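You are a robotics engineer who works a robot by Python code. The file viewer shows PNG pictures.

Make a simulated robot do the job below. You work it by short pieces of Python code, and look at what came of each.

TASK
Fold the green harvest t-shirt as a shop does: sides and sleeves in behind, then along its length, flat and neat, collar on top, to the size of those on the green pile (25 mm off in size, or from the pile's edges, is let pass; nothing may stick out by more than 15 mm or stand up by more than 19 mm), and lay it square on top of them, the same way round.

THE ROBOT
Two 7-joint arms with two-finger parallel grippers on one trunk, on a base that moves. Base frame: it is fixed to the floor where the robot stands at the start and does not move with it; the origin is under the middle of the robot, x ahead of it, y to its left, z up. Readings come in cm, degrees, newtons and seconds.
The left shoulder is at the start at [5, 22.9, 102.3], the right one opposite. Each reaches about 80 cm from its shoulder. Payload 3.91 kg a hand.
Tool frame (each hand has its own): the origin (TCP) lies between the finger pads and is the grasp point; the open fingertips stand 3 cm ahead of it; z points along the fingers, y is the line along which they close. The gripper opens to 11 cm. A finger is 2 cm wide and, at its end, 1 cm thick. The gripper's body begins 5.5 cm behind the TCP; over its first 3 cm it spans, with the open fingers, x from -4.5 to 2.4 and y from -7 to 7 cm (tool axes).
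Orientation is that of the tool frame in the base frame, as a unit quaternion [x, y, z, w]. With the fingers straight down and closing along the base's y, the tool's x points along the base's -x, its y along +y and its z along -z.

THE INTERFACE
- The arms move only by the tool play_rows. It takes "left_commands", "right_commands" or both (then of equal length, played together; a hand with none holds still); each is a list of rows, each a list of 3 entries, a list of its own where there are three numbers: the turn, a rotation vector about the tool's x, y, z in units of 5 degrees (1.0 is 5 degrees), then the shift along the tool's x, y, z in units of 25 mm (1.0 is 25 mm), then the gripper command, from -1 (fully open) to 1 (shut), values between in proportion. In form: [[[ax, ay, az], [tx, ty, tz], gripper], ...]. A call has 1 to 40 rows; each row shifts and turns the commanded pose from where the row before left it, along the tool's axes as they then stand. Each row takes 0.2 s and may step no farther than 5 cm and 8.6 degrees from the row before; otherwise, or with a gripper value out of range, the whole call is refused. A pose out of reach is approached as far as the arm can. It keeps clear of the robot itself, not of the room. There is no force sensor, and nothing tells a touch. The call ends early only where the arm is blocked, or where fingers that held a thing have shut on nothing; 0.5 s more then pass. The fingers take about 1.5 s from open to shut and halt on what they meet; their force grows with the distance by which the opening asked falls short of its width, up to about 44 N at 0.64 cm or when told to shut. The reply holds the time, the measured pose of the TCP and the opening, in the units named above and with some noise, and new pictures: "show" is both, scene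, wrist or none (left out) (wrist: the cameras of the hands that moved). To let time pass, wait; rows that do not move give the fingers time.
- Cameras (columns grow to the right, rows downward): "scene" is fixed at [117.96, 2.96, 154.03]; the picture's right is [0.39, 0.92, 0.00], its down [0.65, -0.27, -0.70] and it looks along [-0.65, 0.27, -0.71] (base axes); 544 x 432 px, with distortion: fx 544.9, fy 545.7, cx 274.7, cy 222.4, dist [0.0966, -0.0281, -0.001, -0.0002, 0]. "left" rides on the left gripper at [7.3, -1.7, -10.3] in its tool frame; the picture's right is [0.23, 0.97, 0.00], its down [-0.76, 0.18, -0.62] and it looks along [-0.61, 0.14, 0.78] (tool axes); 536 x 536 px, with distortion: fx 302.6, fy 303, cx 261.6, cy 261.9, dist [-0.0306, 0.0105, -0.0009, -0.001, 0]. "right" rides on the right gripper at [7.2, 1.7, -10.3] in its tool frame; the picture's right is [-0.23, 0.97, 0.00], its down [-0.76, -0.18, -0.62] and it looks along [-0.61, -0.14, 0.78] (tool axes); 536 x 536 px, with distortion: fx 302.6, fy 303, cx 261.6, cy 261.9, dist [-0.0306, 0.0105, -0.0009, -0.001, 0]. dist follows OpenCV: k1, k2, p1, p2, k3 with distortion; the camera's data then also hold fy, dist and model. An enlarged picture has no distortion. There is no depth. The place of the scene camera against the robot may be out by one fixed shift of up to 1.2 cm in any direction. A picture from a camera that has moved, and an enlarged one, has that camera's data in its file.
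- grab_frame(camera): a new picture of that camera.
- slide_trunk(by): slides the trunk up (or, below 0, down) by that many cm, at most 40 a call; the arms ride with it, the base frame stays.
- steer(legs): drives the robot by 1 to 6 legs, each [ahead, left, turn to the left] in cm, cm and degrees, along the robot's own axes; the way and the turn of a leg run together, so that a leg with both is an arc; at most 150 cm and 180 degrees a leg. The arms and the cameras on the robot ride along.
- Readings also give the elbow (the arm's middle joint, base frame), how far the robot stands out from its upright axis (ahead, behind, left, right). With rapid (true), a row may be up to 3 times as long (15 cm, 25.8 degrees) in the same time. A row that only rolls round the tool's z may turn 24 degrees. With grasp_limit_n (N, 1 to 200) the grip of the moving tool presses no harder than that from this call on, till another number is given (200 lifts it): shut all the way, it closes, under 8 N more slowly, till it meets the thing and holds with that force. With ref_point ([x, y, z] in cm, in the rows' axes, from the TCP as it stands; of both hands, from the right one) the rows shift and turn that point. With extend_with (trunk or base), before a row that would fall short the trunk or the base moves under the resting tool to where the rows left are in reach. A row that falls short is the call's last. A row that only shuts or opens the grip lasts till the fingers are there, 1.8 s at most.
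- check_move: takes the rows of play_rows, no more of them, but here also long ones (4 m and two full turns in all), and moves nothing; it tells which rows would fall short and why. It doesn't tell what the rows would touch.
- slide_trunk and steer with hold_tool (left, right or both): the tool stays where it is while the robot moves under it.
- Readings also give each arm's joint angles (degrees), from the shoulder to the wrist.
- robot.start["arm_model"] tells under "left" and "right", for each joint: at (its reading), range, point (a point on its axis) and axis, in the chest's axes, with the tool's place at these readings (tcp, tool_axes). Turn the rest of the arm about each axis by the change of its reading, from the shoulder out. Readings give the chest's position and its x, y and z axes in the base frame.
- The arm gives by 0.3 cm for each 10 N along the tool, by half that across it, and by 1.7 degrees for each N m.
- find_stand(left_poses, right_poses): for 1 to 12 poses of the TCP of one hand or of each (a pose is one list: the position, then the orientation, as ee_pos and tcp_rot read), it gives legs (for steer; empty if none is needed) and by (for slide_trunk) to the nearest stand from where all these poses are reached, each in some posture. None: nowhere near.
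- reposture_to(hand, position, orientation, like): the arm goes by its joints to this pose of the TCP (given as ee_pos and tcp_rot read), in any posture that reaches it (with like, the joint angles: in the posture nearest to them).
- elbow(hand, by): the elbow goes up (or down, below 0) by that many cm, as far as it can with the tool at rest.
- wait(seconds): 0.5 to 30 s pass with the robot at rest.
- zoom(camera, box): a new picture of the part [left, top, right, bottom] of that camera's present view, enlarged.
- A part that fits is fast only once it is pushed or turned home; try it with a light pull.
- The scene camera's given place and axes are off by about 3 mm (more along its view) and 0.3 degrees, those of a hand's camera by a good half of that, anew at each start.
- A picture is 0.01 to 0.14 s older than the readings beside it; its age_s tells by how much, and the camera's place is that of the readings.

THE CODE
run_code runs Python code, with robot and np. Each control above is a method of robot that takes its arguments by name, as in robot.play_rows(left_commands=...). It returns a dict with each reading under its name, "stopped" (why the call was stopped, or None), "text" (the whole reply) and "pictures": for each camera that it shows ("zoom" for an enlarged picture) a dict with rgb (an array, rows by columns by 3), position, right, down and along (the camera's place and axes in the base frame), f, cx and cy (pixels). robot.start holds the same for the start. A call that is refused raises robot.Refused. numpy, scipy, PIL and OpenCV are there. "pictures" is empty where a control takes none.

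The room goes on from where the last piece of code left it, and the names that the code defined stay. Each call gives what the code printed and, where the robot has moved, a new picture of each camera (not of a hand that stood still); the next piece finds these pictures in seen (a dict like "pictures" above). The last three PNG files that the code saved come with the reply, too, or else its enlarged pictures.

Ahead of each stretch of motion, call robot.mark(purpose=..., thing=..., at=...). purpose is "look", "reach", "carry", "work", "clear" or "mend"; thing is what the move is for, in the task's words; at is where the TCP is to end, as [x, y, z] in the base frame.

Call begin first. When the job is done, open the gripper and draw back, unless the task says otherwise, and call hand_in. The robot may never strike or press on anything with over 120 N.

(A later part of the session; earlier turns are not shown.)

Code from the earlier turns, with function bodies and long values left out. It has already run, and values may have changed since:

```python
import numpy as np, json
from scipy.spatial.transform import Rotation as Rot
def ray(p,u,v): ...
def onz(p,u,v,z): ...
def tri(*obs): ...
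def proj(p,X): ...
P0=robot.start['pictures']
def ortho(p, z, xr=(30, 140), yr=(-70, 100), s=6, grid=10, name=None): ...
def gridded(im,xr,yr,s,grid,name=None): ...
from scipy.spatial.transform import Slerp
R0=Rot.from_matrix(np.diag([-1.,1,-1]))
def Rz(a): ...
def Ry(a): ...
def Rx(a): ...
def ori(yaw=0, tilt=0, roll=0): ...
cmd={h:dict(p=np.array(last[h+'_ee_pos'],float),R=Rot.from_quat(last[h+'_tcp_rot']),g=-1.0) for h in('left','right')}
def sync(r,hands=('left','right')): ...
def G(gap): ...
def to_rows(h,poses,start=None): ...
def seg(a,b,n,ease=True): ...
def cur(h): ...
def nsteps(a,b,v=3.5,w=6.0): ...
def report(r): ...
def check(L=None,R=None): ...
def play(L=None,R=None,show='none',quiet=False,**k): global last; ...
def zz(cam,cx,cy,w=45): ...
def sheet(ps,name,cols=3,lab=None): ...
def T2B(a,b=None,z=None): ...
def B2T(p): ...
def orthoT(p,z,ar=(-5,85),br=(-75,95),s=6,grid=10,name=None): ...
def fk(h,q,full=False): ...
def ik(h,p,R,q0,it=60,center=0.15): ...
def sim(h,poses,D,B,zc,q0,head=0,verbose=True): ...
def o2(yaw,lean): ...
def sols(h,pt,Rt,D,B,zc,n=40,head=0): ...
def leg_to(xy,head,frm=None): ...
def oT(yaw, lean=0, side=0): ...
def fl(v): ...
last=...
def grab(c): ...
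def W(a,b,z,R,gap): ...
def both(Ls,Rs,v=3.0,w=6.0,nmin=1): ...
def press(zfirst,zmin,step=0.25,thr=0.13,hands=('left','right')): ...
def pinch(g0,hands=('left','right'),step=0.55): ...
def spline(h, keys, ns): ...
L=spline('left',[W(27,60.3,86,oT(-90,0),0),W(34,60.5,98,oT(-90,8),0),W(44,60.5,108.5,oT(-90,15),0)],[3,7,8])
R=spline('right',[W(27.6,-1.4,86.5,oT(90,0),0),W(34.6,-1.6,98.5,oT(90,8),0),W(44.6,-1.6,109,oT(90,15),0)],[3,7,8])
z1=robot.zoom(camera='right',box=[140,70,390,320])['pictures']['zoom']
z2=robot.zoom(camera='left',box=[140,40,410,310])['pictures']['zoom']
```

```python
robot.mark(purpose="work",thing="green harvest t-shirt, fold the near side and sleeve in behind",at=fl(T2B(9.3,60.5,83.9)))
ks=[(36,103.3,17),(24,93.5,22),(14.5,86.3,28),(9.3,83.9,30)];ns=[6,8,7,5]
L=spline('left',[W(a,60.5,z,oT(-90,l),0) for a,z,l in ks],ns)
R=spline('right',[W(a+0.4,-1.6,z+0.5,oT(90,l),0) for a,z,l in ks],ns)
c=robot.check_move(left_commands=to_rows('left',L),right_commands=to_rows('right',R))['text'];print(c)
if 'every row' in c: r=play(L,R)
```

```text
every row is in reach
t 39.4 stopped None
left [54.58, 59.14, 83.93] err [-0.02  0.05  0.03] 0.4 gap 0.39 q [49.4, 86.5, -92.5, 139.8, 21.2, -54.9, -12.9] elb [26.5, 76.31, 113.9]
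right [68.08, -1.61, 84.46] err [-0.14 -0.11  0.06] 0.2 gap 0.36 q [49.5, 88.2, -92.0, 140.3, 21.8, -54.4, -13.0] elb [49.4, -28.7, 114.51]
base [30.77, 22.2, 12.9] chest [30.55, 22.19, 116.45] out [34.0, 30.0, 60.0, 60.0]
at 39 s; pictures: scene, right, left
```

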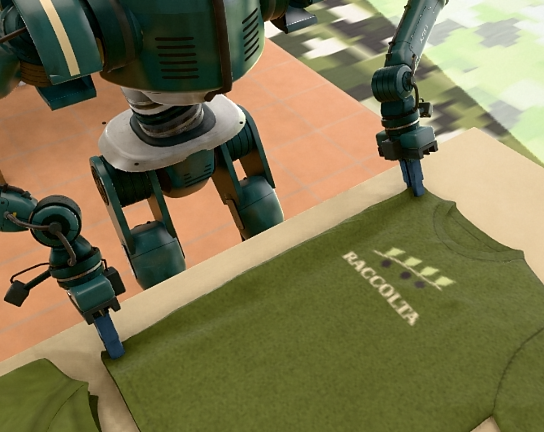

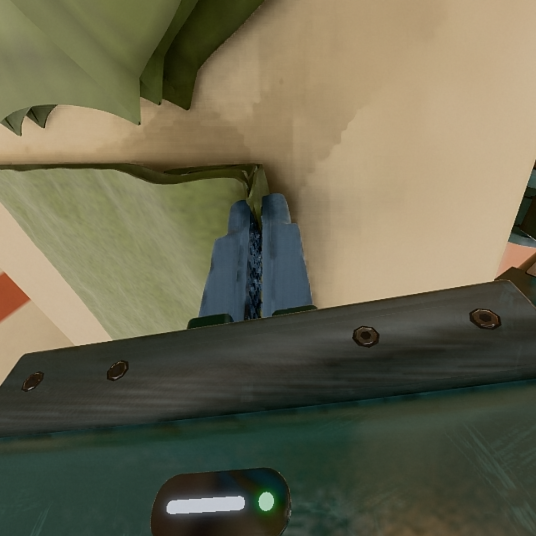

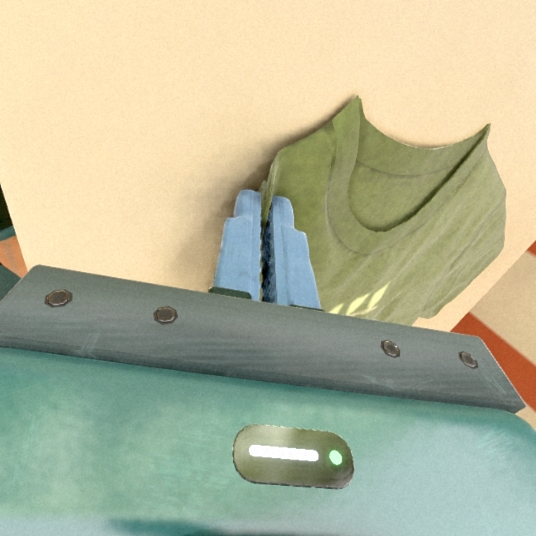

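```python
report(last)
S=grab('scene');orthoT(S,81,ar=(-5,55),br=(-15,80),s=11,grid=5,name='o1.png')
z1=robot.zoom(camera='right',box=[60,90,340,300])['pictures']['zoom']
```

```text
t 39.4 stopped None
left [54.58, 59.14, 83.93] err [-0.02  0.05  0.03] 0.4 gap 0.39 q [49.4, 86.5, -92.5, 139.8, 21.2, -54.9, -12.9] elb [26.5, 76.31, 113.9]
right [68.08, -1.61, 84.46] err [-0.14 -0.11  0.06] 0.2 gap 0.36 q [49.5, 88.2, -92.0, 140.3, 21.8, -54.4, -13.0] elb [49.4, -28.7, 114.51]
base [30.77, 22.2, 12.9] chest [30.55, 22.19, 116.45] out [34.0, 30.0, 60.0, 60.0]
at 40 s; pictures: o1.png
```

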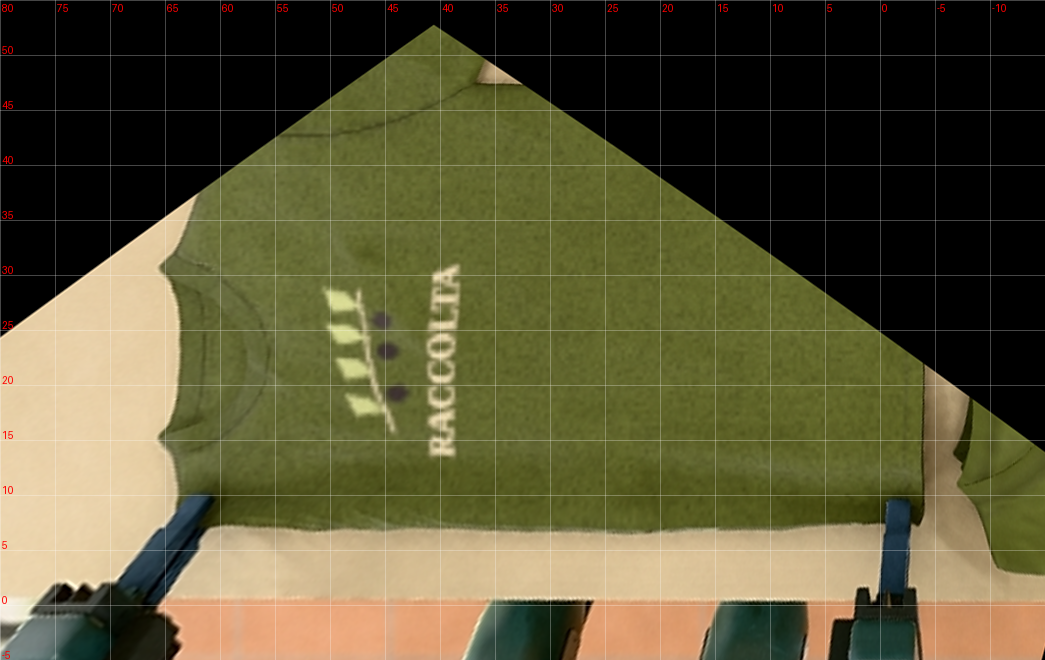

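```python
robot.mark(purpose="clear",thing="green harvest t-shirt, near fold",at=fl(T2B(7.5,60.5,89)))
L=spline('left',[W(8.8,60.5,84.5,oT(-90,29),3.0)],[2]);R=spline('right',[W(9.2,-1.6,85.0,oT(90,29),3.0)],[2])
L+=[L[-1]]*2;R+=[R[-1]]*2
r=play(L,R,quiet=True);print(r['left_finger_gap'],r['right_finger_gap'])
robot.mark(purpose="reach",thing="green harvest t-shirt, far fold line at shoulder and hem",at=fl(T2B(37.5,60,98)))
ks=[(7.3,88,22,3.5),(12,94,12,4.5),(26,98,4,5.5),(37.5,98,0,5.5)];ns=[3,3,4,4]
L=spline('left',[W(a,60.3,z,oT(-90,l),g) for a,z,l,g in ks],ns)
R=spline('right',[W(a+0.4,-1.5,z+0.5,oT(90,l),g) for a,z,l,g in ks],ns)
c=robot.check_move(left_commands=to_rows('left',L),right_commands=to_rows('right',R))['text'];print(c)
if 'every row' in c:
    r=play(L,R,show='both');P5=r['pictures']
    orthoT(P5['left'],80.8,ar=(0,65),br=(25,80),s=14,grid=5,name='o1.png')
    orthoT(P5['right'],80.8,ar=(0,65),br=(-20,35),s=14,grid=5,name='o2.png')
    orthoT(P5['scene'],81,ar=(-5,55),br=(-15,80),s=11,grid=5,name='o3.png')
```

```text
2.99 2.96
left hand would fall short: row 2, 3 (row 2: joint 4 at its end (1 is at the shoulder); short by 0.8 cm and 1.0 degrees; another posture of the arm reaches the last pose; with extend_with the robot looks for a place from which the rows are in reach)
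right hand would fall short: row 2, 3 (row 2: joint 4 at its end (1 is at the shoulder); short by 1.1 cm and 2.0 degrees; another posture of the arm reaches the last pose; with extend_with the robot looks for a place from which the rows are in reach)
at 41 s; pictures: scene, right, left
```

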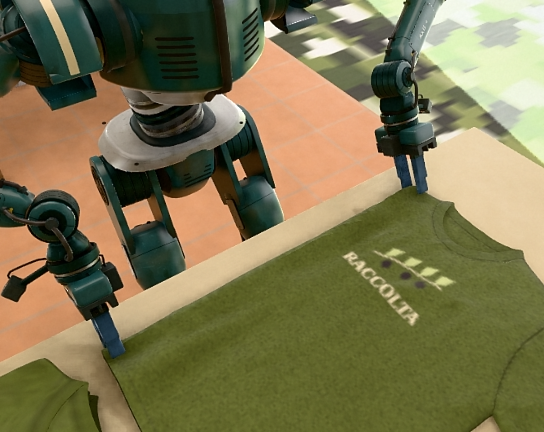

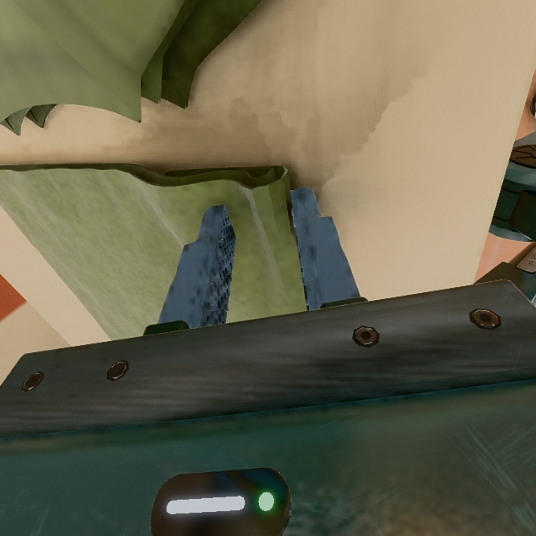

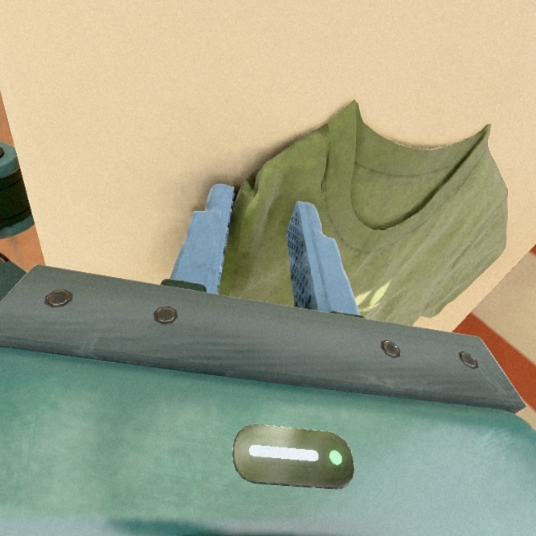

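```python
ks=[(7.6,86.8,14,3.5),(11,93,4,4.5),(25,98,0,5.5),(37.5,98,0,5.5)];ns=[3,3,4,4]
L=spline('left',[W(a,60.3,z,oT(-90,l),g) for a,z,l,g in ks],ns)
R=spline('right',[W(a+0.4,-1.5,z+0.5,oT(90,l),g) for a,z,l,g in ks],ns)
c=robot.check_move(left_commands=to_rows('left',L),right_commands=to_rows('right',R))['text'];print(c)
if 'every row' in c:
    r=play(L,R,show='both');P5=r['pictures']
    orthoT(P5['left'],80.8,ar=(0,65),br=(25,80),s=14,grid=5,name='o1.png')
    orthoT(P5['right'],80.8,ar=(0,65),br=(-20,35),s=14,grid=5,name='o2.png')
    orthoT(P5['scene'],81,ar=(-5,55),br=(-15,80),s=11,grid=5,name='o3.png')
```

```text
every row is in reach
t 43.8 stopped None
left [82.14, 64.9, 98.03] err [-0.05 -0.    0.03] 0.3 gap 5.54 q [84.9, 35.7, -77.5, 58.0, 81.5, -95.9, -69.3] elb [52.4, 67.51, 114.3]
right [95.73, 4.64, 98.49] err [-0.02  0.03 -0.01] 0.8 gap 5.56 q [85.9, 36.1, -78.3, 56.3, 82.4, -96.4, -70.4] elb [69.6, -9.6, 114.7]
base [30.77, 22.2, 12.9] chest [30.53, 22.18, 116.2] out [65.0, 30.0, 46.0, 46.0]
at 44 s; pictures: scene, right, left, o1.png, o2.png, o3.png
```

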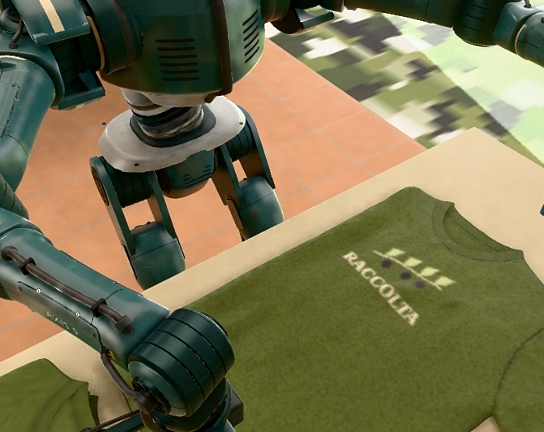

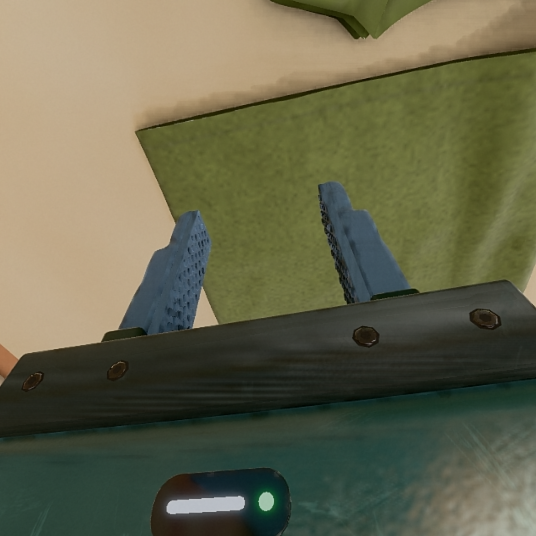

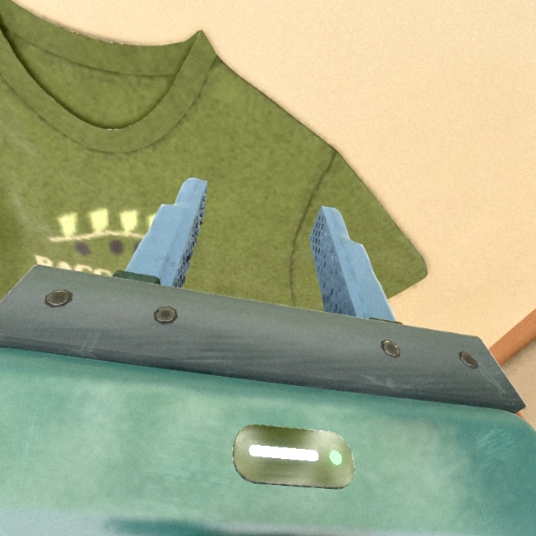

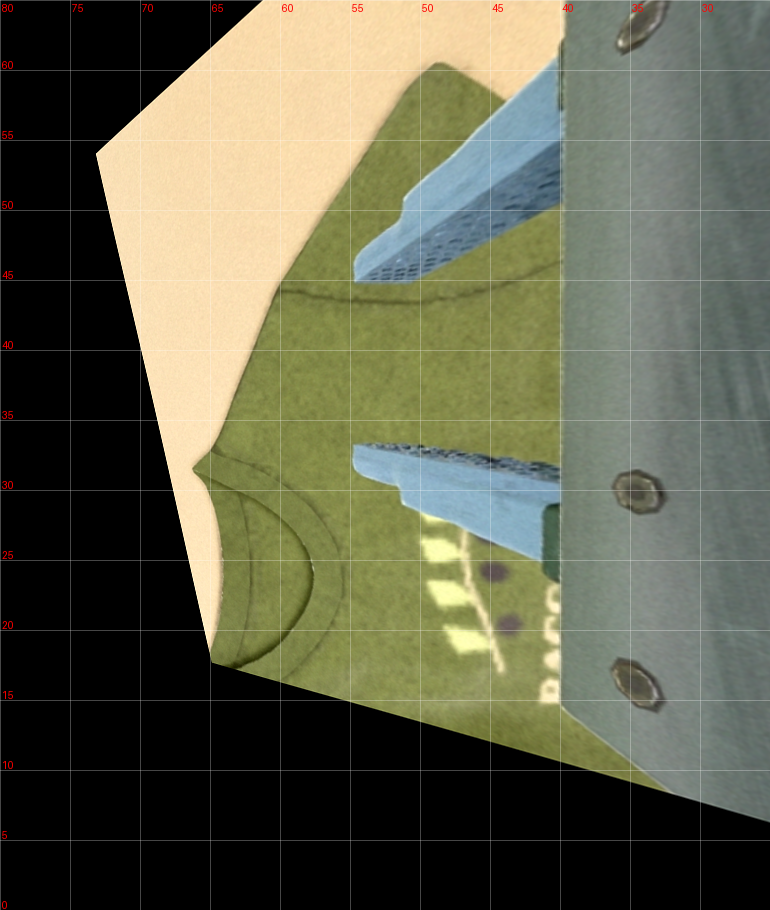

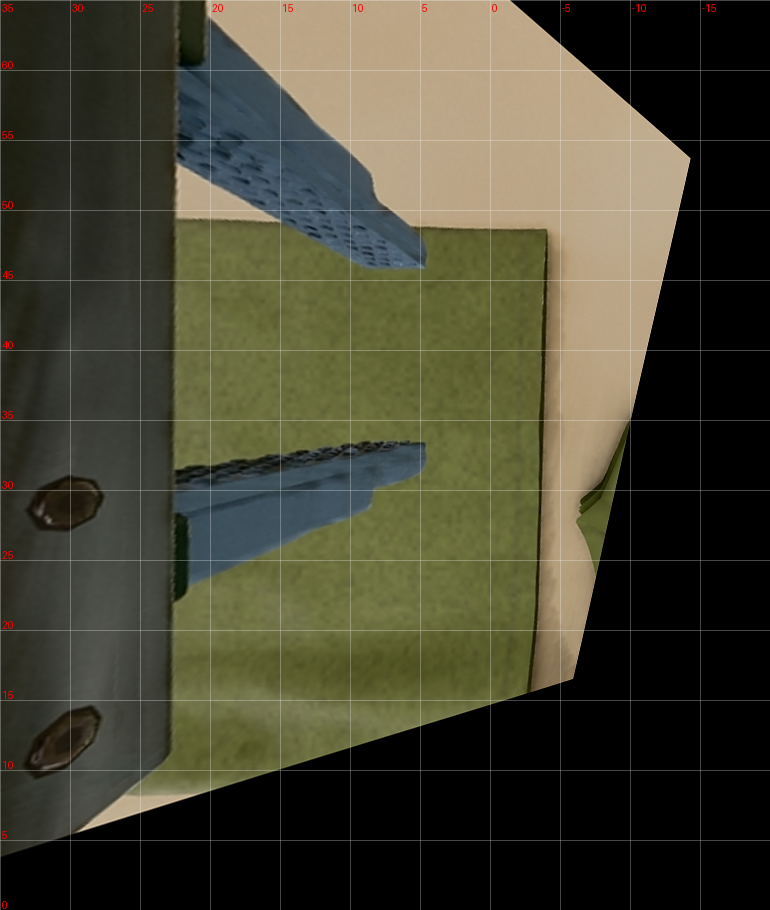

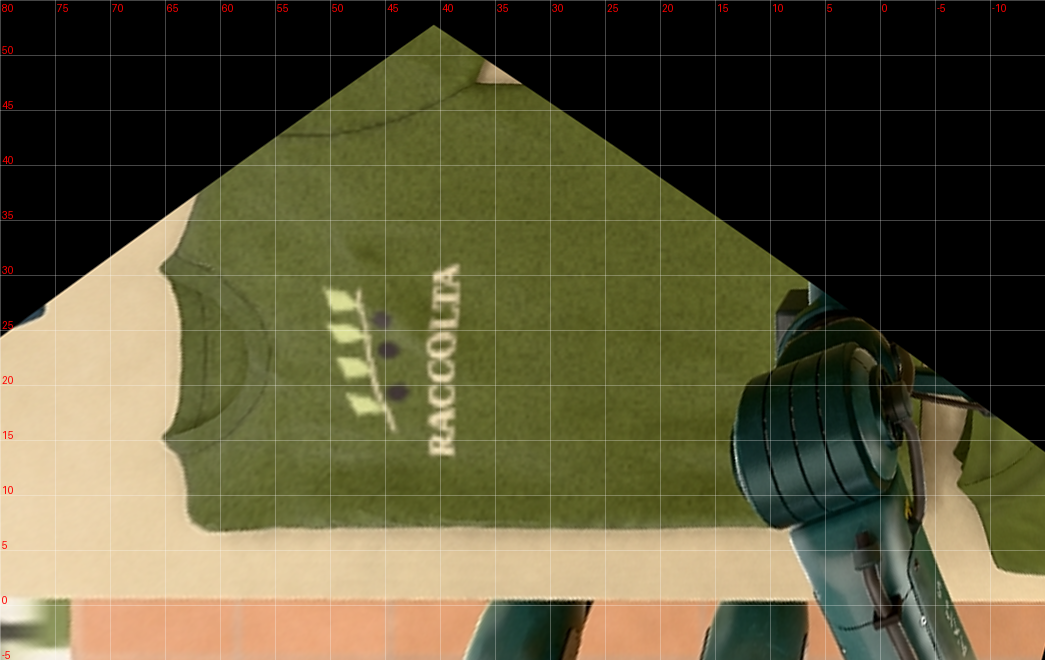

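```python
robot.mark(purpose="reach",thing="green harvest t-shirt, far fold line at shoulder and hem",at=fl(T2B(37.2,60.2,83)))
L=spline('left',[W(37.2,60.2,84.6,oT(-90),5.5),W(37.2,60.2,83.05,oT(-90),5.5)],[6,3])
R=spline('right',[W(37.4,-1.5,85.1,oT(90),5.5),W(37.4,-1.5,83.6,oT(90),5.5)],[6,3])
r=play(L,R)
```

```text
t 46.3 stopped None
left [81.89, 64.74, 83.13] err [-0.03 -0.    0.08] 0.3 gap 5.54 q [71.4, 32.3, -80.6, 51.1, 78.3, -79.7, -72.1] elb [52.41, 65.91, 107.9]
right [95.17, 4.48, 83.64] err [-0.09 -0.02  0.04] 0.4 gap 5.46 q [72.2, 33.9, -81.5, 51.8, 79.3, -80.1, -72.0] elb [68.88, -8.69, 108.3]
base [30.77, 22.2, 12.9] chest [30.52, 22.17, 116.24] out [65.0, 30.0, 44.0, 44.0]
at 46 s; pictures: scene, right, left
```

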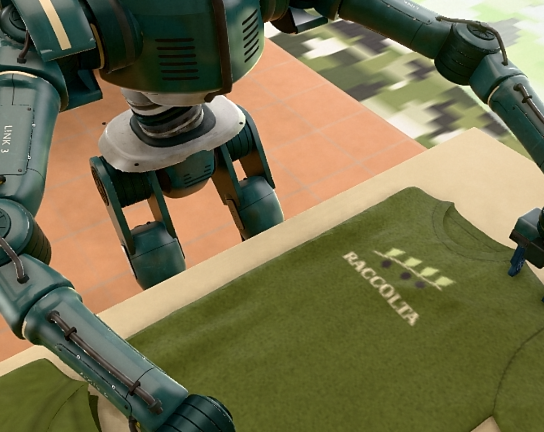

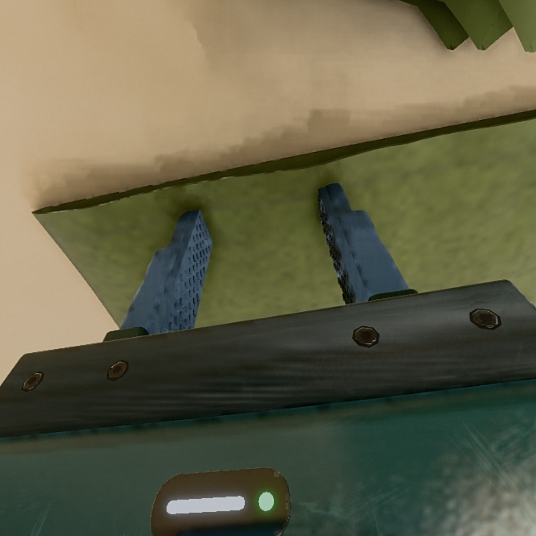

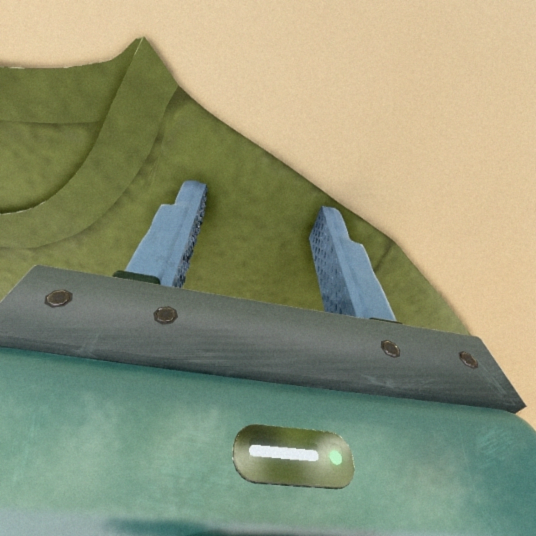

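```python
robot.mark(purpose="work",thing="green harvest t-shirt, pinch the far fold line",at=fl(T2B(34.65,60.2,82.9)))
gs=list(np.arange(5.5,1.0,-0.42))+[0.0]
L=[W(37.2-(5.5-max(g,0.4))/2,60.2,82.9,oT(-90),g) for g in gs]
R=[W(37.4-(5.5-max(g,0.4))/2,-1.5,83.38,oT(90),g) for g in gs]
L=[L[0]]+L+[L[-1]]*2;R=[R[0]]+R+[R[-1]]*2
r=play(L,R)
z1=robot.zoom(camera='right',box=[150,90,390,330])['pictures']['zoom']
z2=robot.zoom(camera='left',box=[140,90,380,330])['pictures']['zoom']
```

```text
t 49.5 stopped None
left [79.43, 64.16, 83.1] err [-0.   -0.04  0.2 ] 0.3 gap 0.42 q [70.6, 38.0, -81.8, 62.1, 78.1, -79.5, -66.4] elb [50.21, 68.0, 107.99]
right [92.69, 3.92, 83.55] err [-0.08 -0.04  0.17] 0.1 gap 0.39 q [70.6, 39.6, -81.2, 62.6, 78.6, -80.0, -66.8] elb [67.69, -11.59, 108.21]
base [30.77, 22.2, 12.9] chest [30.49, 22.18, 116.25] out [62.0, 30.0, 47.0, 47.0]
at 50 s; pictures: scene, right, left, 053_zoom.png, 054_zoom.png
```

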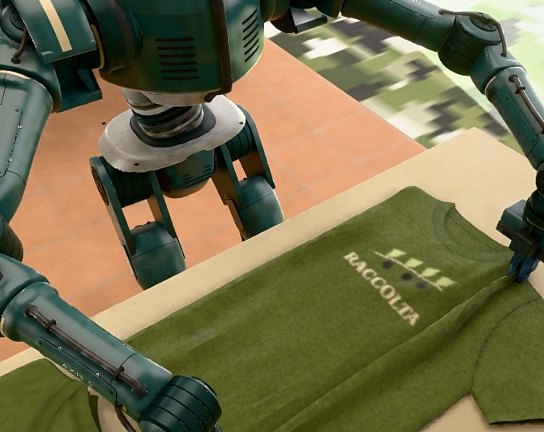

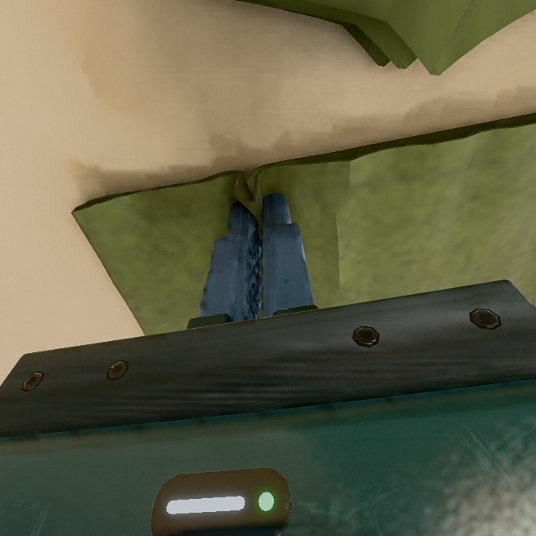

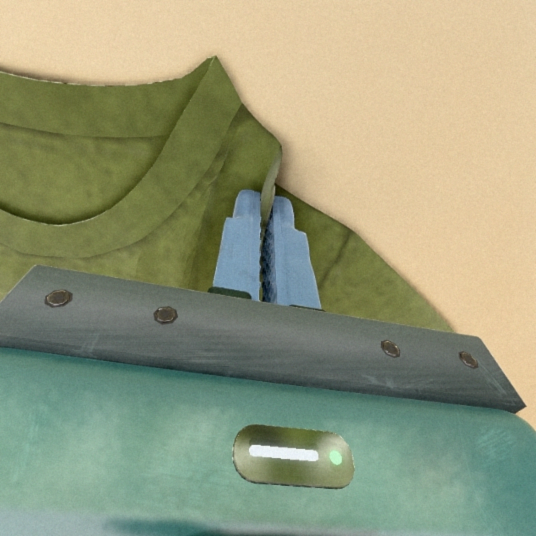

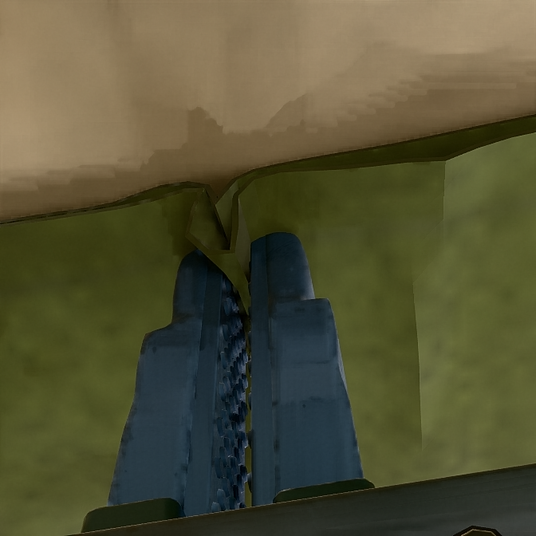

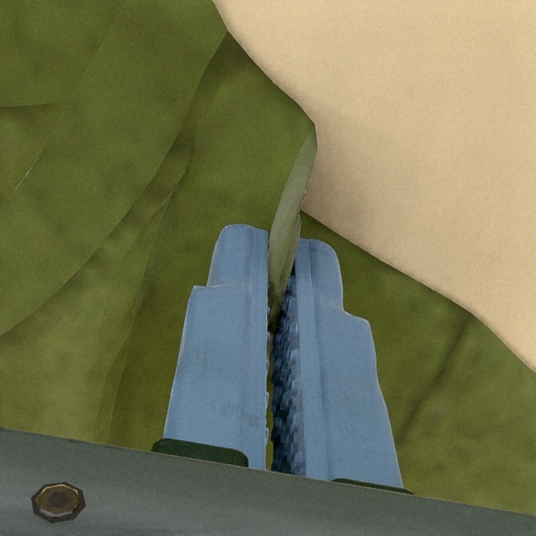

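```python
robot.mark(purpose="work",thing="green harvest t-shirt, fold the far side and sleeve in behind",at=fl(T2B(11.5,60.5,107)))
ks=[(33.3,87.3),(28,96),(19.5,103.3),(11.5,107)];ns=[4,6,6,6]
L=spline('left',[W(a,60.5,z,oT(-90,0),0) for a,z in ks],ns)
R=spline('right',[W(a+0.2,-1.8,z+0.45,oT(90,0),0) for a,z in ks],ns)
c=robot.check_move(left_commands=to_rows('left',L),right_commands=to_rows('right',R))['text'];print(c)
if 'every row' in c:
    r=play(L,R,show='both');P6=r['pictures']
    z1=robot.zoom(camera='right',box=[130,40,400,310])['pictures']['zoom']
    z2=robot.zoom(camera='left',box=[130,20,420,310])['pictures']['zoom']
    z3=robot.zoom(camera='scene',box=[200,60,544,400])['pictures']['zoom']
```

```text
every row is in reach
t 54.4 stopped None
left [56.68, 59.6, 107.01] err [-0.07  0.04  0.01] 0.4 gap 0.42 q [89.2, 74.7, -68.2, 125.9, 102.3, -107.3, -37.6] elb [33.7, 76.5, 116.78]
right [70.22, -1.21, 107.57] err [0.01 0.06 0.12] 0.4 gap 0.39 q [90.1, 75.7, -68.2, 125.1, 103.2, -108.1, -38.3] elb [56.11, -25.91, 117.02]
base [30.77, 22.2, 12.9] chest [30.54, 22.2, 116.22] out [39.0, 30.0, 59.0, 59.0]
at 55 s; pictures: scene, right, left, 058_zoom.png, 059_zoom.png, 060_zoom.png
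```

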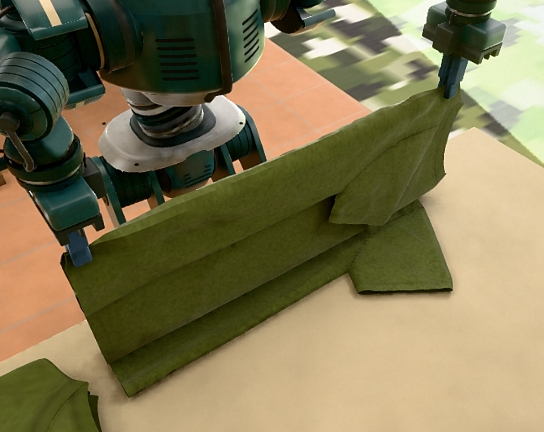

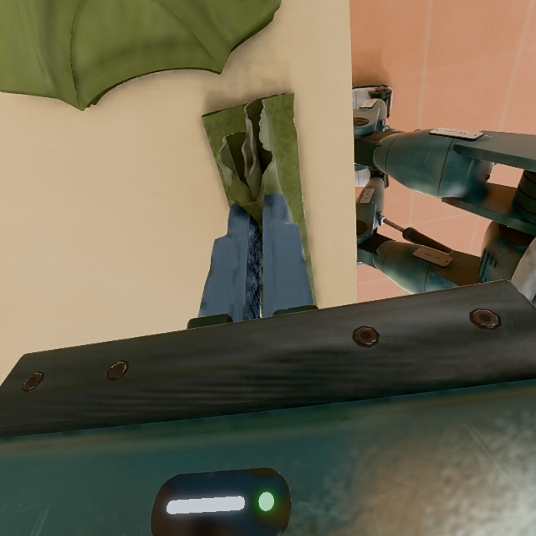

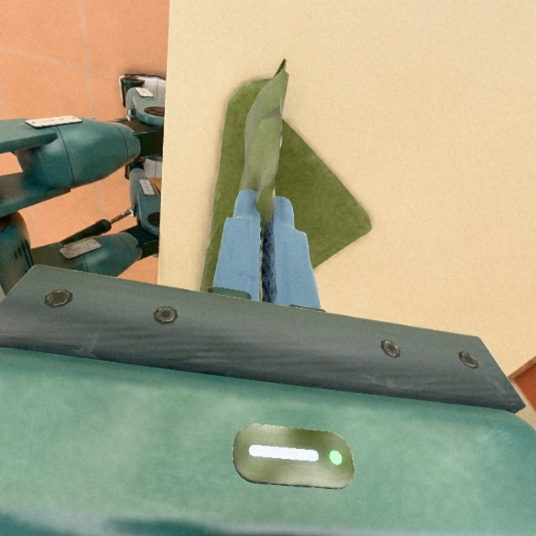

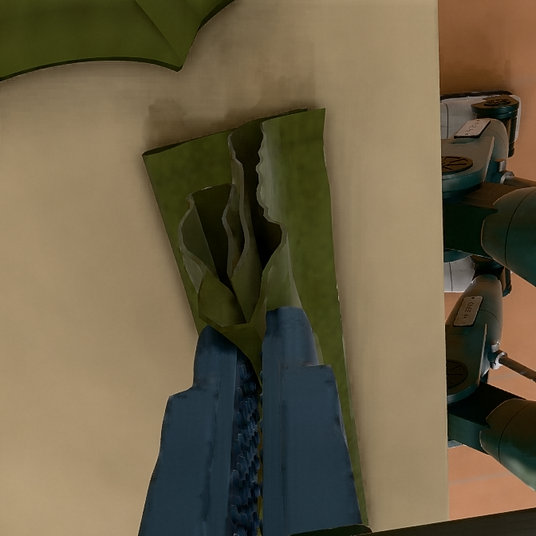

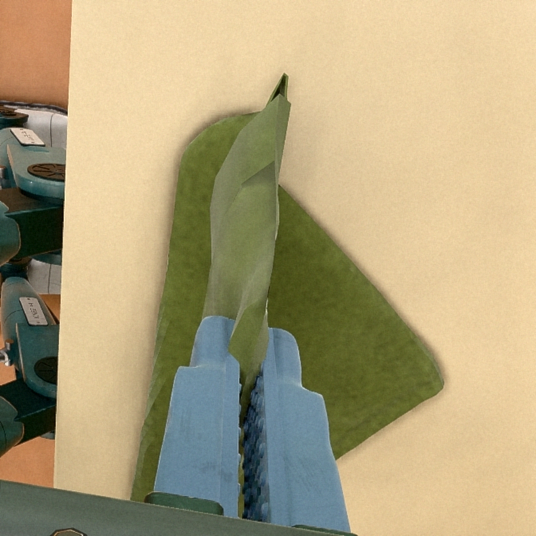

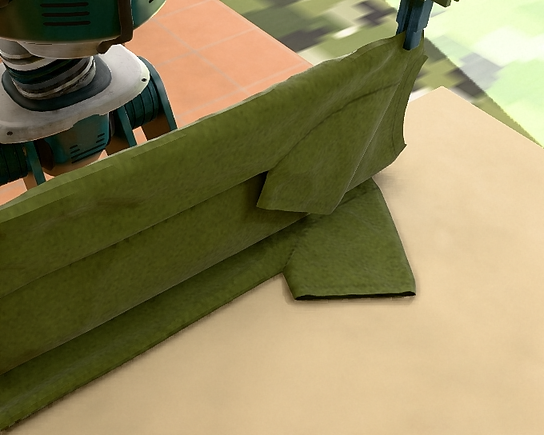

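```python
print('seam hem scene',B2T(onz(P6['scene'],129,397,80.5)),'right',B2T(onz(P6['right'],202,116,80.9)))
print('armpit scene',B2T(onz(z3,283,272,80.5)),'sleeve tip',B2T(onz(z3,415,293,80.5)),B2T(onz(z2,443,385,80.5)))
print('near fold right',[B2T(onz(z1,u,v,82.3)) for u,v in[(325,110),(340,310),(368,525)]])
print('near fold left',[B2T(onz(z2,u,v,82)) for u,v in[(181,160),(165,300),(133,495)]])
print('table edge',B2T(onz(z1,441,200,80.3)),B2T(onz(z2,65,250,79.9)))
X=[B2T(onz(z3,331,214,z)) for z in (82,83,84,85,86)];print('far sleeve tip ray',X)
```

```text
seam hem scene [16.26 -3.08 80.5 ] right [18.38 -2.64 80.9 ]
armpit scene [16.85 37.6  80.5 ] sleeve tip [29.5  49.44 80.5 ] [30.2  49.03 80.5 ]
near fold right [array([ 7.87, -2.76, 82.3 ]), array([ 8.74,  8.91, 82.3 ]), array([ 9.27, 29.52, 82.3 ])]
near fold left [array([ 7.79, 60.51, 82.  ]), array([ 8.07, 51.82, 82.  ]), array([ 7.82, 33.28, 82.  ])]
table edge [ 1.57  4.04 80.3 ] [ 0.89 52.9  79.9 ]
far sleeve tip ray [array([13.49, 49.24, 82.  ]), array([14.12, 48.45, 83.  ]), array([14.76, 47.66, 84.  ]), array([15.39, 46.86, 85.  ]), array([16.03, 46.07, 86.  ])]
at 55 s; pictures: none, as the robot has not moved
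```

```python
robot.mark(purpose="work",thing="green harvest t-shirt, fold the far side and sleeve in behind",at=fl(T2B(34,60.5,83.6)))
ks=[(8.3,108.4,2),(8.3,108.0,2),(13,103.5,0),(22,95.3,-5)];ns=[4,2,5,7]
L=spline('left',[W(a,60.5,z,oT(-90,l),0) for a,z,l in ks],ns)
R=spline('right',[W(a+0.3,-1.8,z+0.45,oT(90,l),0) for a,z,l in ks],ns)
c=robot.check_move(left_commands=to_rows('left',L),right_commands=to_rows('right',R))['text'];print(c)
if 'every row' in c:
    r=play(L,R,show='both');P7=r['pictures']
    z1=robot.zoom(camera='right',box=[130,40,400,310])['pictures']['zoom']
    z2=robot.zoom(camera='left',box=[100,20,390,310])['pictures']['zoom']
    z3=robot.zoom(camera='scene',box=[250,100,544,400])['pictures']['zoom']
```

```text
every row is in reach
t 59.3 stopped None
left [66.95, 61.83, 95.33] err [-0.06  0.03  0.03] 0.1 gap 0.42 q [78.2, 60.0, -78.2, 101.6, 87.7, -96.4, -49.3] elb [41.18, 74.59, 113.09]
right [80.53, 0.98, 95.79] err [-0.04 -0.01  0.04] 0.2 gap 0.39 q [79.2, 61.3, -78.7, 101.4, 88.5, -96.7, -50.0] elb [62.21, -21.08, 113.4]
base [30.77, 22.2, 12.9] chest [30.53, 22.19, 116.16] out [51.0, 30.0, 56.0, 56.0]
at 60 s; pictures: scene, right, left, 064_zoom.png, 065_zoom.png, 066_zoom.png
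```

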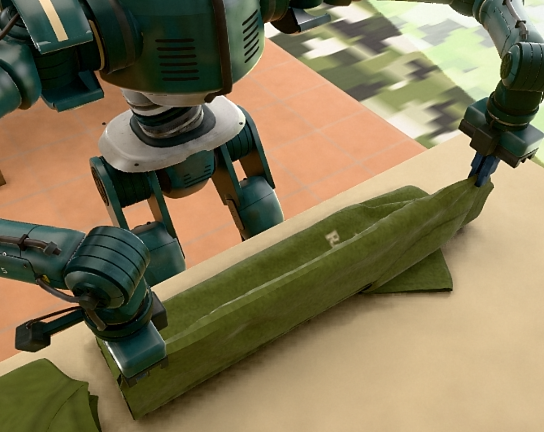

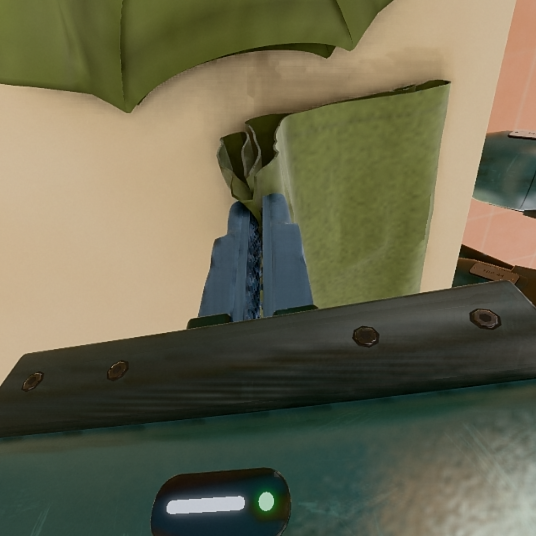

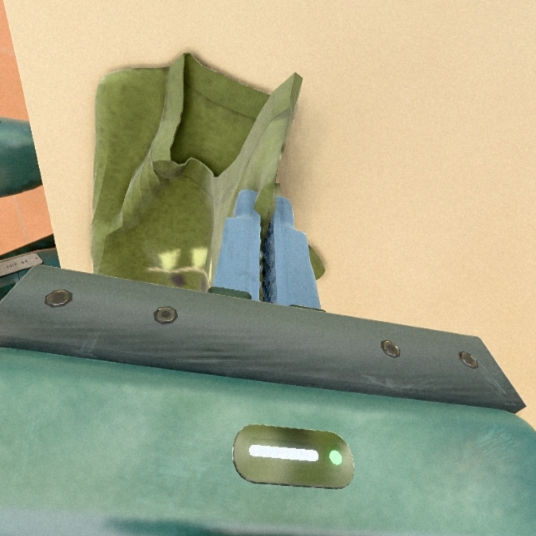

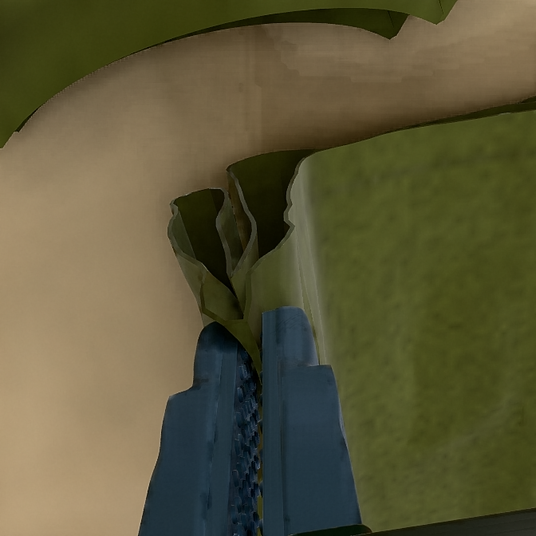

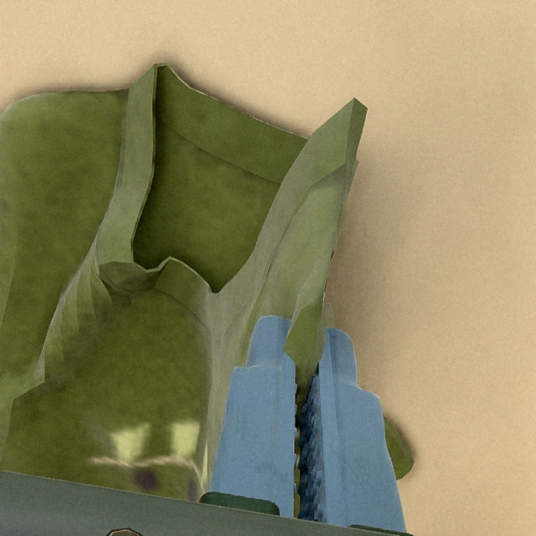

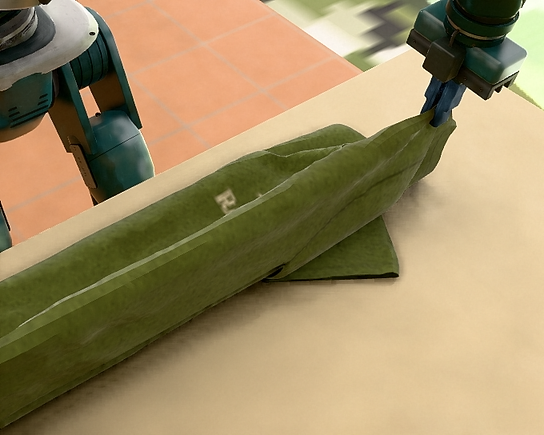

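```python
print('near fold right',[B2T(onz(P7['right'],u,v,82)) for u,v in[(449,83),(422,288)]],'left',[B2T(onz(P7['left'],u,v,82)) for u,v in[(97,90),(92,260)]])
ks=[(28.5,90,-10),(32.5,86,-14),(34,83.9,-15)];ns=[5,4,3]
L=spline('left',[W(a,60.5,z,oT(-90,l),0) for a,z,l in ks],ns)
R=spline('right',[W(a+0.3,-1.8,z+0.45,oT(90,l),0) for a,z,l in ks],ns)
c=robot.check_move(left_commands=to_rows('left',L),right_commands=to_rows('right',R))['text'];print(c)
if 'every row' in c:
    r=play(L,R,show='both');P8=r['pictures']
    orthoT(P8['scene'],82,ar=(-5,55),br=(-15,80),s=11,grid=5,name='o3.png')
```

```text
near fold right [array([ 6.55, -2.76, 82.  ]), array([ 6.57, 18.54, 82.  ])] left [array([ 8.35, 61.48, 82.  ]), array([ 6.16, 44.79, 82.  ])]
every row is in reach
t 63.1 stopped None
left [78.69, 64.36, 83.97] err [-0.04  0.01  0.07] 0.4 gap 0.42 q [73.8, 28.0, -83.6, 42.0, 84.6, -93.2, -76.8] elb [54.21, 64.09, 108.62]
right [92.19, 3.48, 84.33] err [-0.11 -0.07 -0.02] 0.2 gap 0.39 q [73.7, 29.6, -82.6, 42.8, 84.3, -93.7, -76.7] elb [69.59, -6.39, 108.69]
base [30.77, 22.2, 12.9] chest [30.55, 22.18, 116.25] out [66.0, 30.0, 42.0, 42.0]
at 63 s; pictures: scene, right, left, o3.png
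```

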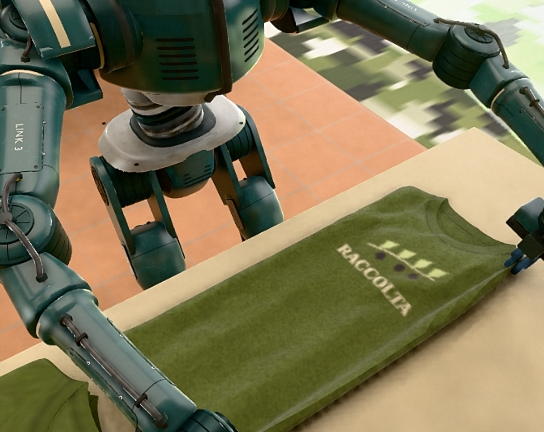

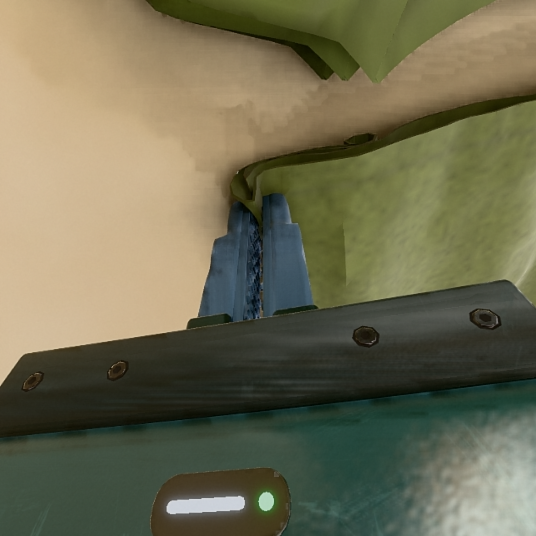

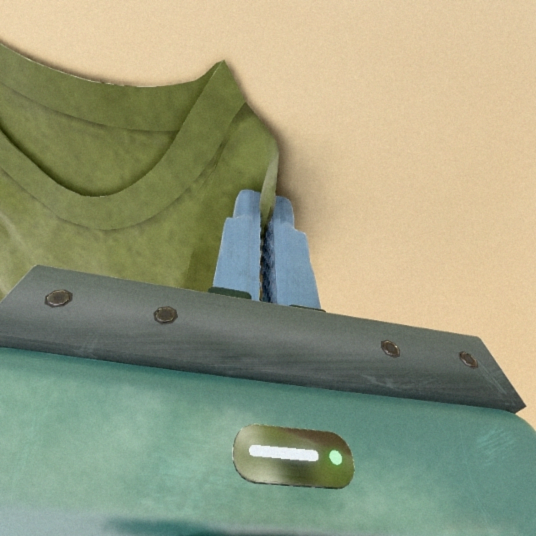

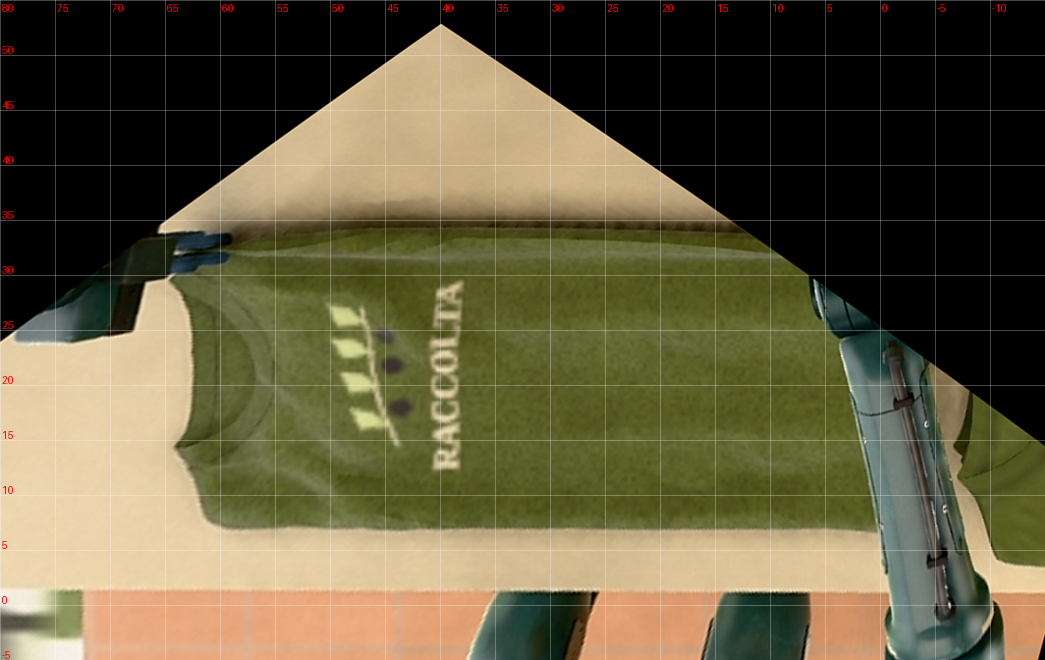

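```python
def onx(p,u,v,x):
    o,r=ray(p,u,v);return o+r*(x-o[0])/r[0]
for nm,u,v,x in[('pelvis L',127,105,0),('hip outer',136,115,0),('pelvis front',57,138,9),('knee outer',165,185,10),('ankle',188,255,0)]: print(nm,onx(P0['scene'],u,v,x))
def o3(yaw,lean,side): return Rx(side)*Ry(-lean)*Rz(yaw)*R0
def reachcost(far,D,B,head,zc,s0,s1,lam):
    worst=0
    for b,z,f in[(2,123.5,0),(-6,118.5,.2),(-24,102.5,.6),(-41,88.6,1),(-46,92,1)]:
        for h in('left','right'):
            a=34 if h==far else 10
            Rt=o3(0,lam if h==far else 0,s0+(s1-s0)*f);w=np.array([a,b,z])-19*Rt.apply([0,0,1])
            sh=np.array([-D,B,zc])+Rz(head).apply([5,22.9 if h=='left' else -22.9,0])
            worst=max(worst,np.linalg.norm(w-sh))
    return worst
import itertools
for far in('right','left'):
  for head in([0,15,30] if far=='right' else [0,-15,-30]):
    for s0,s1,lam in[(0,45,0),(25,45,0),(25,45,12),(40,45,12)]:
        best=min((reachcost(far,21,B,head,zc,s0,s1,lam),B,zc) for B in range(-50,-10,2) for zc in(112,118,124,128))
        print(far,head,s0,s1,lam,np.round(best,1))
```

```text
pelvis L [ 0.   13.99 80.03]
hip outer [ 0.   15.54 76.82]
pelvis front [ 9.   -2.89 81.16]
knee outer [10.   17.81 61.49]
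ankle [ 0.  22.2 22.1]
right 0 0 45 0 [ 70. -20. 124.]
right 0 25 45 0 [ 66.7 -24.  124. ]
right 0 25 45 12 [ 65.1 -26.  124. ]
right 0 40 45 12 [ 63.1 -28.  124. ]
right 15 0 45 0 [ 68.4 -26.  124. ]
right 15 25 45 0 [ 65.1 -30.  124. ]
right 15 25 45 12 [ 64. -32. 124.]
right 15 40 45 12 [ 61.9 -34.  124. ]
right 30 0 45 0 [ 66.6 -32.  128. ]
right 30 25 45 0 [ 63.7 -36.  124. ]
right 30 25 45 12 [ 62.3 -38.  128. ]
right 30 40 45 12 [ 60.6 -40.  124. ]
left 0 0 45 0 [ 70.5 -38.  124. ]
left 0 25 45 0 [ 66.7 -40.  118. ]
left 0 25 45 12 [ 65. -38. 118.]
left 0 40 45 12 [ 63.7 -40.  118. ]
left -15 0 45 0 [ 68.3 -32.  124. ]
left -15 25 45 0 [ 65.2 -34.  118. ]
left -15 25 45 12 [ 63.9 -36.  128. ]
left -15 40 45 12 [ 62. -38. 124.]
left -30 0 45 0 [ 66.5 -28.  128. ]
left -30 25 45 0 [ 63.7 -32.  128. ]
left -30 25 45 12 [ 62.3 -30.  124. ]
left -30 40 45 12 [ 60. -32. 124.]
at 63 s; pictures: none, as the robot has not moved
```

```python
def reachcost(far,D,B,head,zc,s0,s1,lam,lamn=0):
    worst=0
    for b,z,f in[(-4.5,119.5,0),(-24,102.5,.55),(-41,88.6,1),(-43,91,1)]:
        for h in('left','right'):
            a=34 if h==far else 10
            Rt=o3(0,lam if h==far else lamn,s0+(s1-s0)*f);w=np.array([a,b,z])-19*Rt.apply([0,0,1])
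            sh=np.array([-D,B,zc])+Rz(head).apply([5,22.9 if h=='left' else -22.9,0])
            worst=max(worst,np.linalg.norm(w-sh))
    return worst
for far in('right','left'):
  for head,D in([(0,19),(20,21),(35,22)] if far=='right' else [(0,19),(-20,21),(-35,22)]):
    for s0,s1,lam in[(25,40,0),(25,40,12),(40,40,0),(40,40,12)]:
        best=min((reachcost(far,D,B,head,zc,s0,s1,lam),B,zc) for B in range(-56,-10,2) for zc in(112,116,120,124,128))
        print(far,head,D,s0,s1,lam,np.round(best,1))
```

```text
right 0 19 25 40 0 [ 61.4 -24.  120. ]
right 0 19 25 40 12 [ 59.5 -26.  120. ]
right 0 19 40 40 0 [ 59.5 -26.  120. ]
right 0 19 40 40 12 [ 57.6 -28.  120. ]
right 20 21 25 40 0 [ 60.2 -30.  116. ]
right 20 21 25 40 12 [ 58.8 -32.  116. ]
right 20 21 40 40 0 [ 58.1 -34.  120. ]
right 20 21 40 40 12 [ 56.8 -36.  120. ]
right 35 22 25 40 0 [ 59. -36. 116.]
right 35 22 25 40 12 [ 57.9 -38.  116. ]
right 35 22 40 40 0 [ 57. -40. 120.]
right 35 22 40 40 12 [ 55.8 -42.  120. ]
left 0 19 25 40 0 [ 61.2 -42.  116. ]
left 0 19 25 40 12 [ 59.5 -40.  116. ]
left 0 19 40 40 0 [ 59.5 -46.  120. ]
left 0 19 40 40 12 [ 57.5 -44.  120. ]
left -20 21 25 40 0 [ 60. -34. 116.]
left -20 21 25 40 12 [ 58.5 -32.  116. ]
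left -20 21 40 40 0 [ 58.2 -38.  120. ]
left -20 21 40 40 12 [ 56.6 -36.  120. ]
left -35 22 25 40 0 [ 59.1 -28.  116. ]
left -35 22 25 40 12 [ 57.8 -28.  120. ]
left -35 22 40 40 0 [ 57. -32. 120.]
left -35 22 40 40 12 [ 55.7 -30.  120. ]
at 63 s; pictures: none, as the robot has not moved
```

```python
def tipT(a,b,z,Rt,back=3.0): return np.array([a,b,z])-back*Rt.apply([0,0,1])
def trial(yawR,D,B,zc,lamR=15,lamL=8,sR=30,sL0=0,sL1=25,verbose=True):
    res={}
    for h,a,yw in(('left',10,0),('right',34,yawR)):
        q=np.array(last[h+'_joint angles'],float)
        p,Rt=fk(h,q);st=(p+np.array([-22,29.5,116.2]),Rot.from_matrix(Rt))
        o=sim(h,[st,([a,30,95],o3(yw,0,0)),([a,30,83.5],o3(yw,0,0))],22,29.5,116.2,q,verbose=verbose);q=o[-1][0]
        lam=lamR if h=='right' else lamL;s0=sR if h=='right' else sL0;s1=sR if h=='right' else sL1
        da=22-D
        Rt=o3(yw,lam,s0);Rm=o3(yw,lam/2,s0/2)
        o1=sim(h,[(tipT(a-da/2,29.5+11,92,Rm),Rm),(tipT(a-da,29.5+(-7.5-B),116.5-(zc-116.2),Rt),Rt)],22,29.5,116.2,q,verbose=verbose);q=o1[-1][0]
        ps=[]
        for b,z,f in[(-7.5,116.5,0),(-23,101.5,.5),(-38.5,86.8,1),(-42,90,1)]:
            Rt=o3(yw,lam*(1-0.6*f),s0+(s1-s0)*f);ps.append((tipT(a,b,z,Rt),Rt))
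        o2_=sim(h,ps,D,B,zc,q,verbose=verbose)
        res[h]=(round(max(x[1] for x in o+o1+o2_),1),round(min(x[2] for x in o+o1+o2_)))
    return res
print(trial(0,19,-29.5,126))
```

```text
left [34.27 60.11 83.92] q [ 75.  28. -86.  42.  86. -93. -77.] e 0.0 marg 22 elb [ 32.  36. 109.]
left [10, 30, 95] q [ 93.  17. -97. 117.  90. -83. 100.] e 0.0 marg 27 elb [ 35.  30. 117.]
left [10, 30, 83.5] q [  75.   17. -102.  111.   70.  -81.   98.] e 0.0 marg 33 elb [ 34.  30. 108.]
left [ 8.29 40.5  94.99] q [ 93.  39. -98. 135.  83. -85.  97.] e 0.0 marg 9 elb [ 30.  41. 117.]
left [  6.58  51.5  109.67] q [118.  66. -88. 141. 111. -97.  76.] e 0.0 marg 3 elb [ 18.  50. 123.]
left [  9.58  -7.5  119.47] q [119.  66. -89. 141. 112. -96.  76.] e 0.0 marg 3 elb [ 18.  50. 133.]
left [  9.71 -23.65 104.41] q [ 104.   15. -108.  128.   91.  -85.  110.] e 0.0 marg 16 elb [ 35.  29. 133.]
left [  9.83 -39.77  89.51] q [  68.  -20. -108.   75.   74. -100.  100.] e 0.0 marg 3 elb [ 31.  10. 115.]
left [  9.83 -43.27  92.71] q [  69.  -22. -103.   69.   74. -105.   98.] e 3.5 marg 1 elb [ 31.   9. 115.]
right [34.07 -2.2  84.29] q [ 75.  30. -86.  43.  87. -93. -77.] e 0.0 marg 22 elb [ 32. -37. 109.]
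right [34, 30, 95] q [ 87.   2. -89.  54.  88. -89.  52.] e 0.0 marg 25 elb [ 36. -22. 115.]
right [34, 30, 83.5] q [ 74.  -1. -88.  46.  76. -81.  48.] e 0.0 marg 22 elb [ 35. -20. 108.]
right [32.11 39.73 94.87] q [ 82.  -2. -82.  61.  79. -76.  63.] e 0.0 marg 21 elb [ 36. -20. 112.]
right [ 30.22  50.05 109.21] q [ 95. -10. -78.  59.  84. -69.  74.] e 0.0 marg 13 elb [ 35. -15. 119.]
right [ 33.22  -8.95 119.01] q [ 95. -10. -79.  59.  85. -68.  74.] e 0.0 marg 13 elb [ 35. -15. 129.]
right [ 33.45 -24.47 104.05] q [ 75.  18. -79.  84.  78. -63.  66.] e 0.0 marg 41 elb [ 34. -30. 118.]
right [ 33.69 -39.99  89.38] q [ 55.  33. -71.  78.  83. -58.  36.] e 0.0 marg 56 elb [ 27. -38. 111.]
right [ 33.69 -43.49  92.58] q [ 54.  38. -66.  82.  84. -64.  34.] e 0.0 marg 51 elb [ 26. -41. 112.]
{'left': (np.float64(3.5), 1), 'right': (np.float64(0.0), 13)}
at 63 s; pictures: none, as the robot has not moved
```

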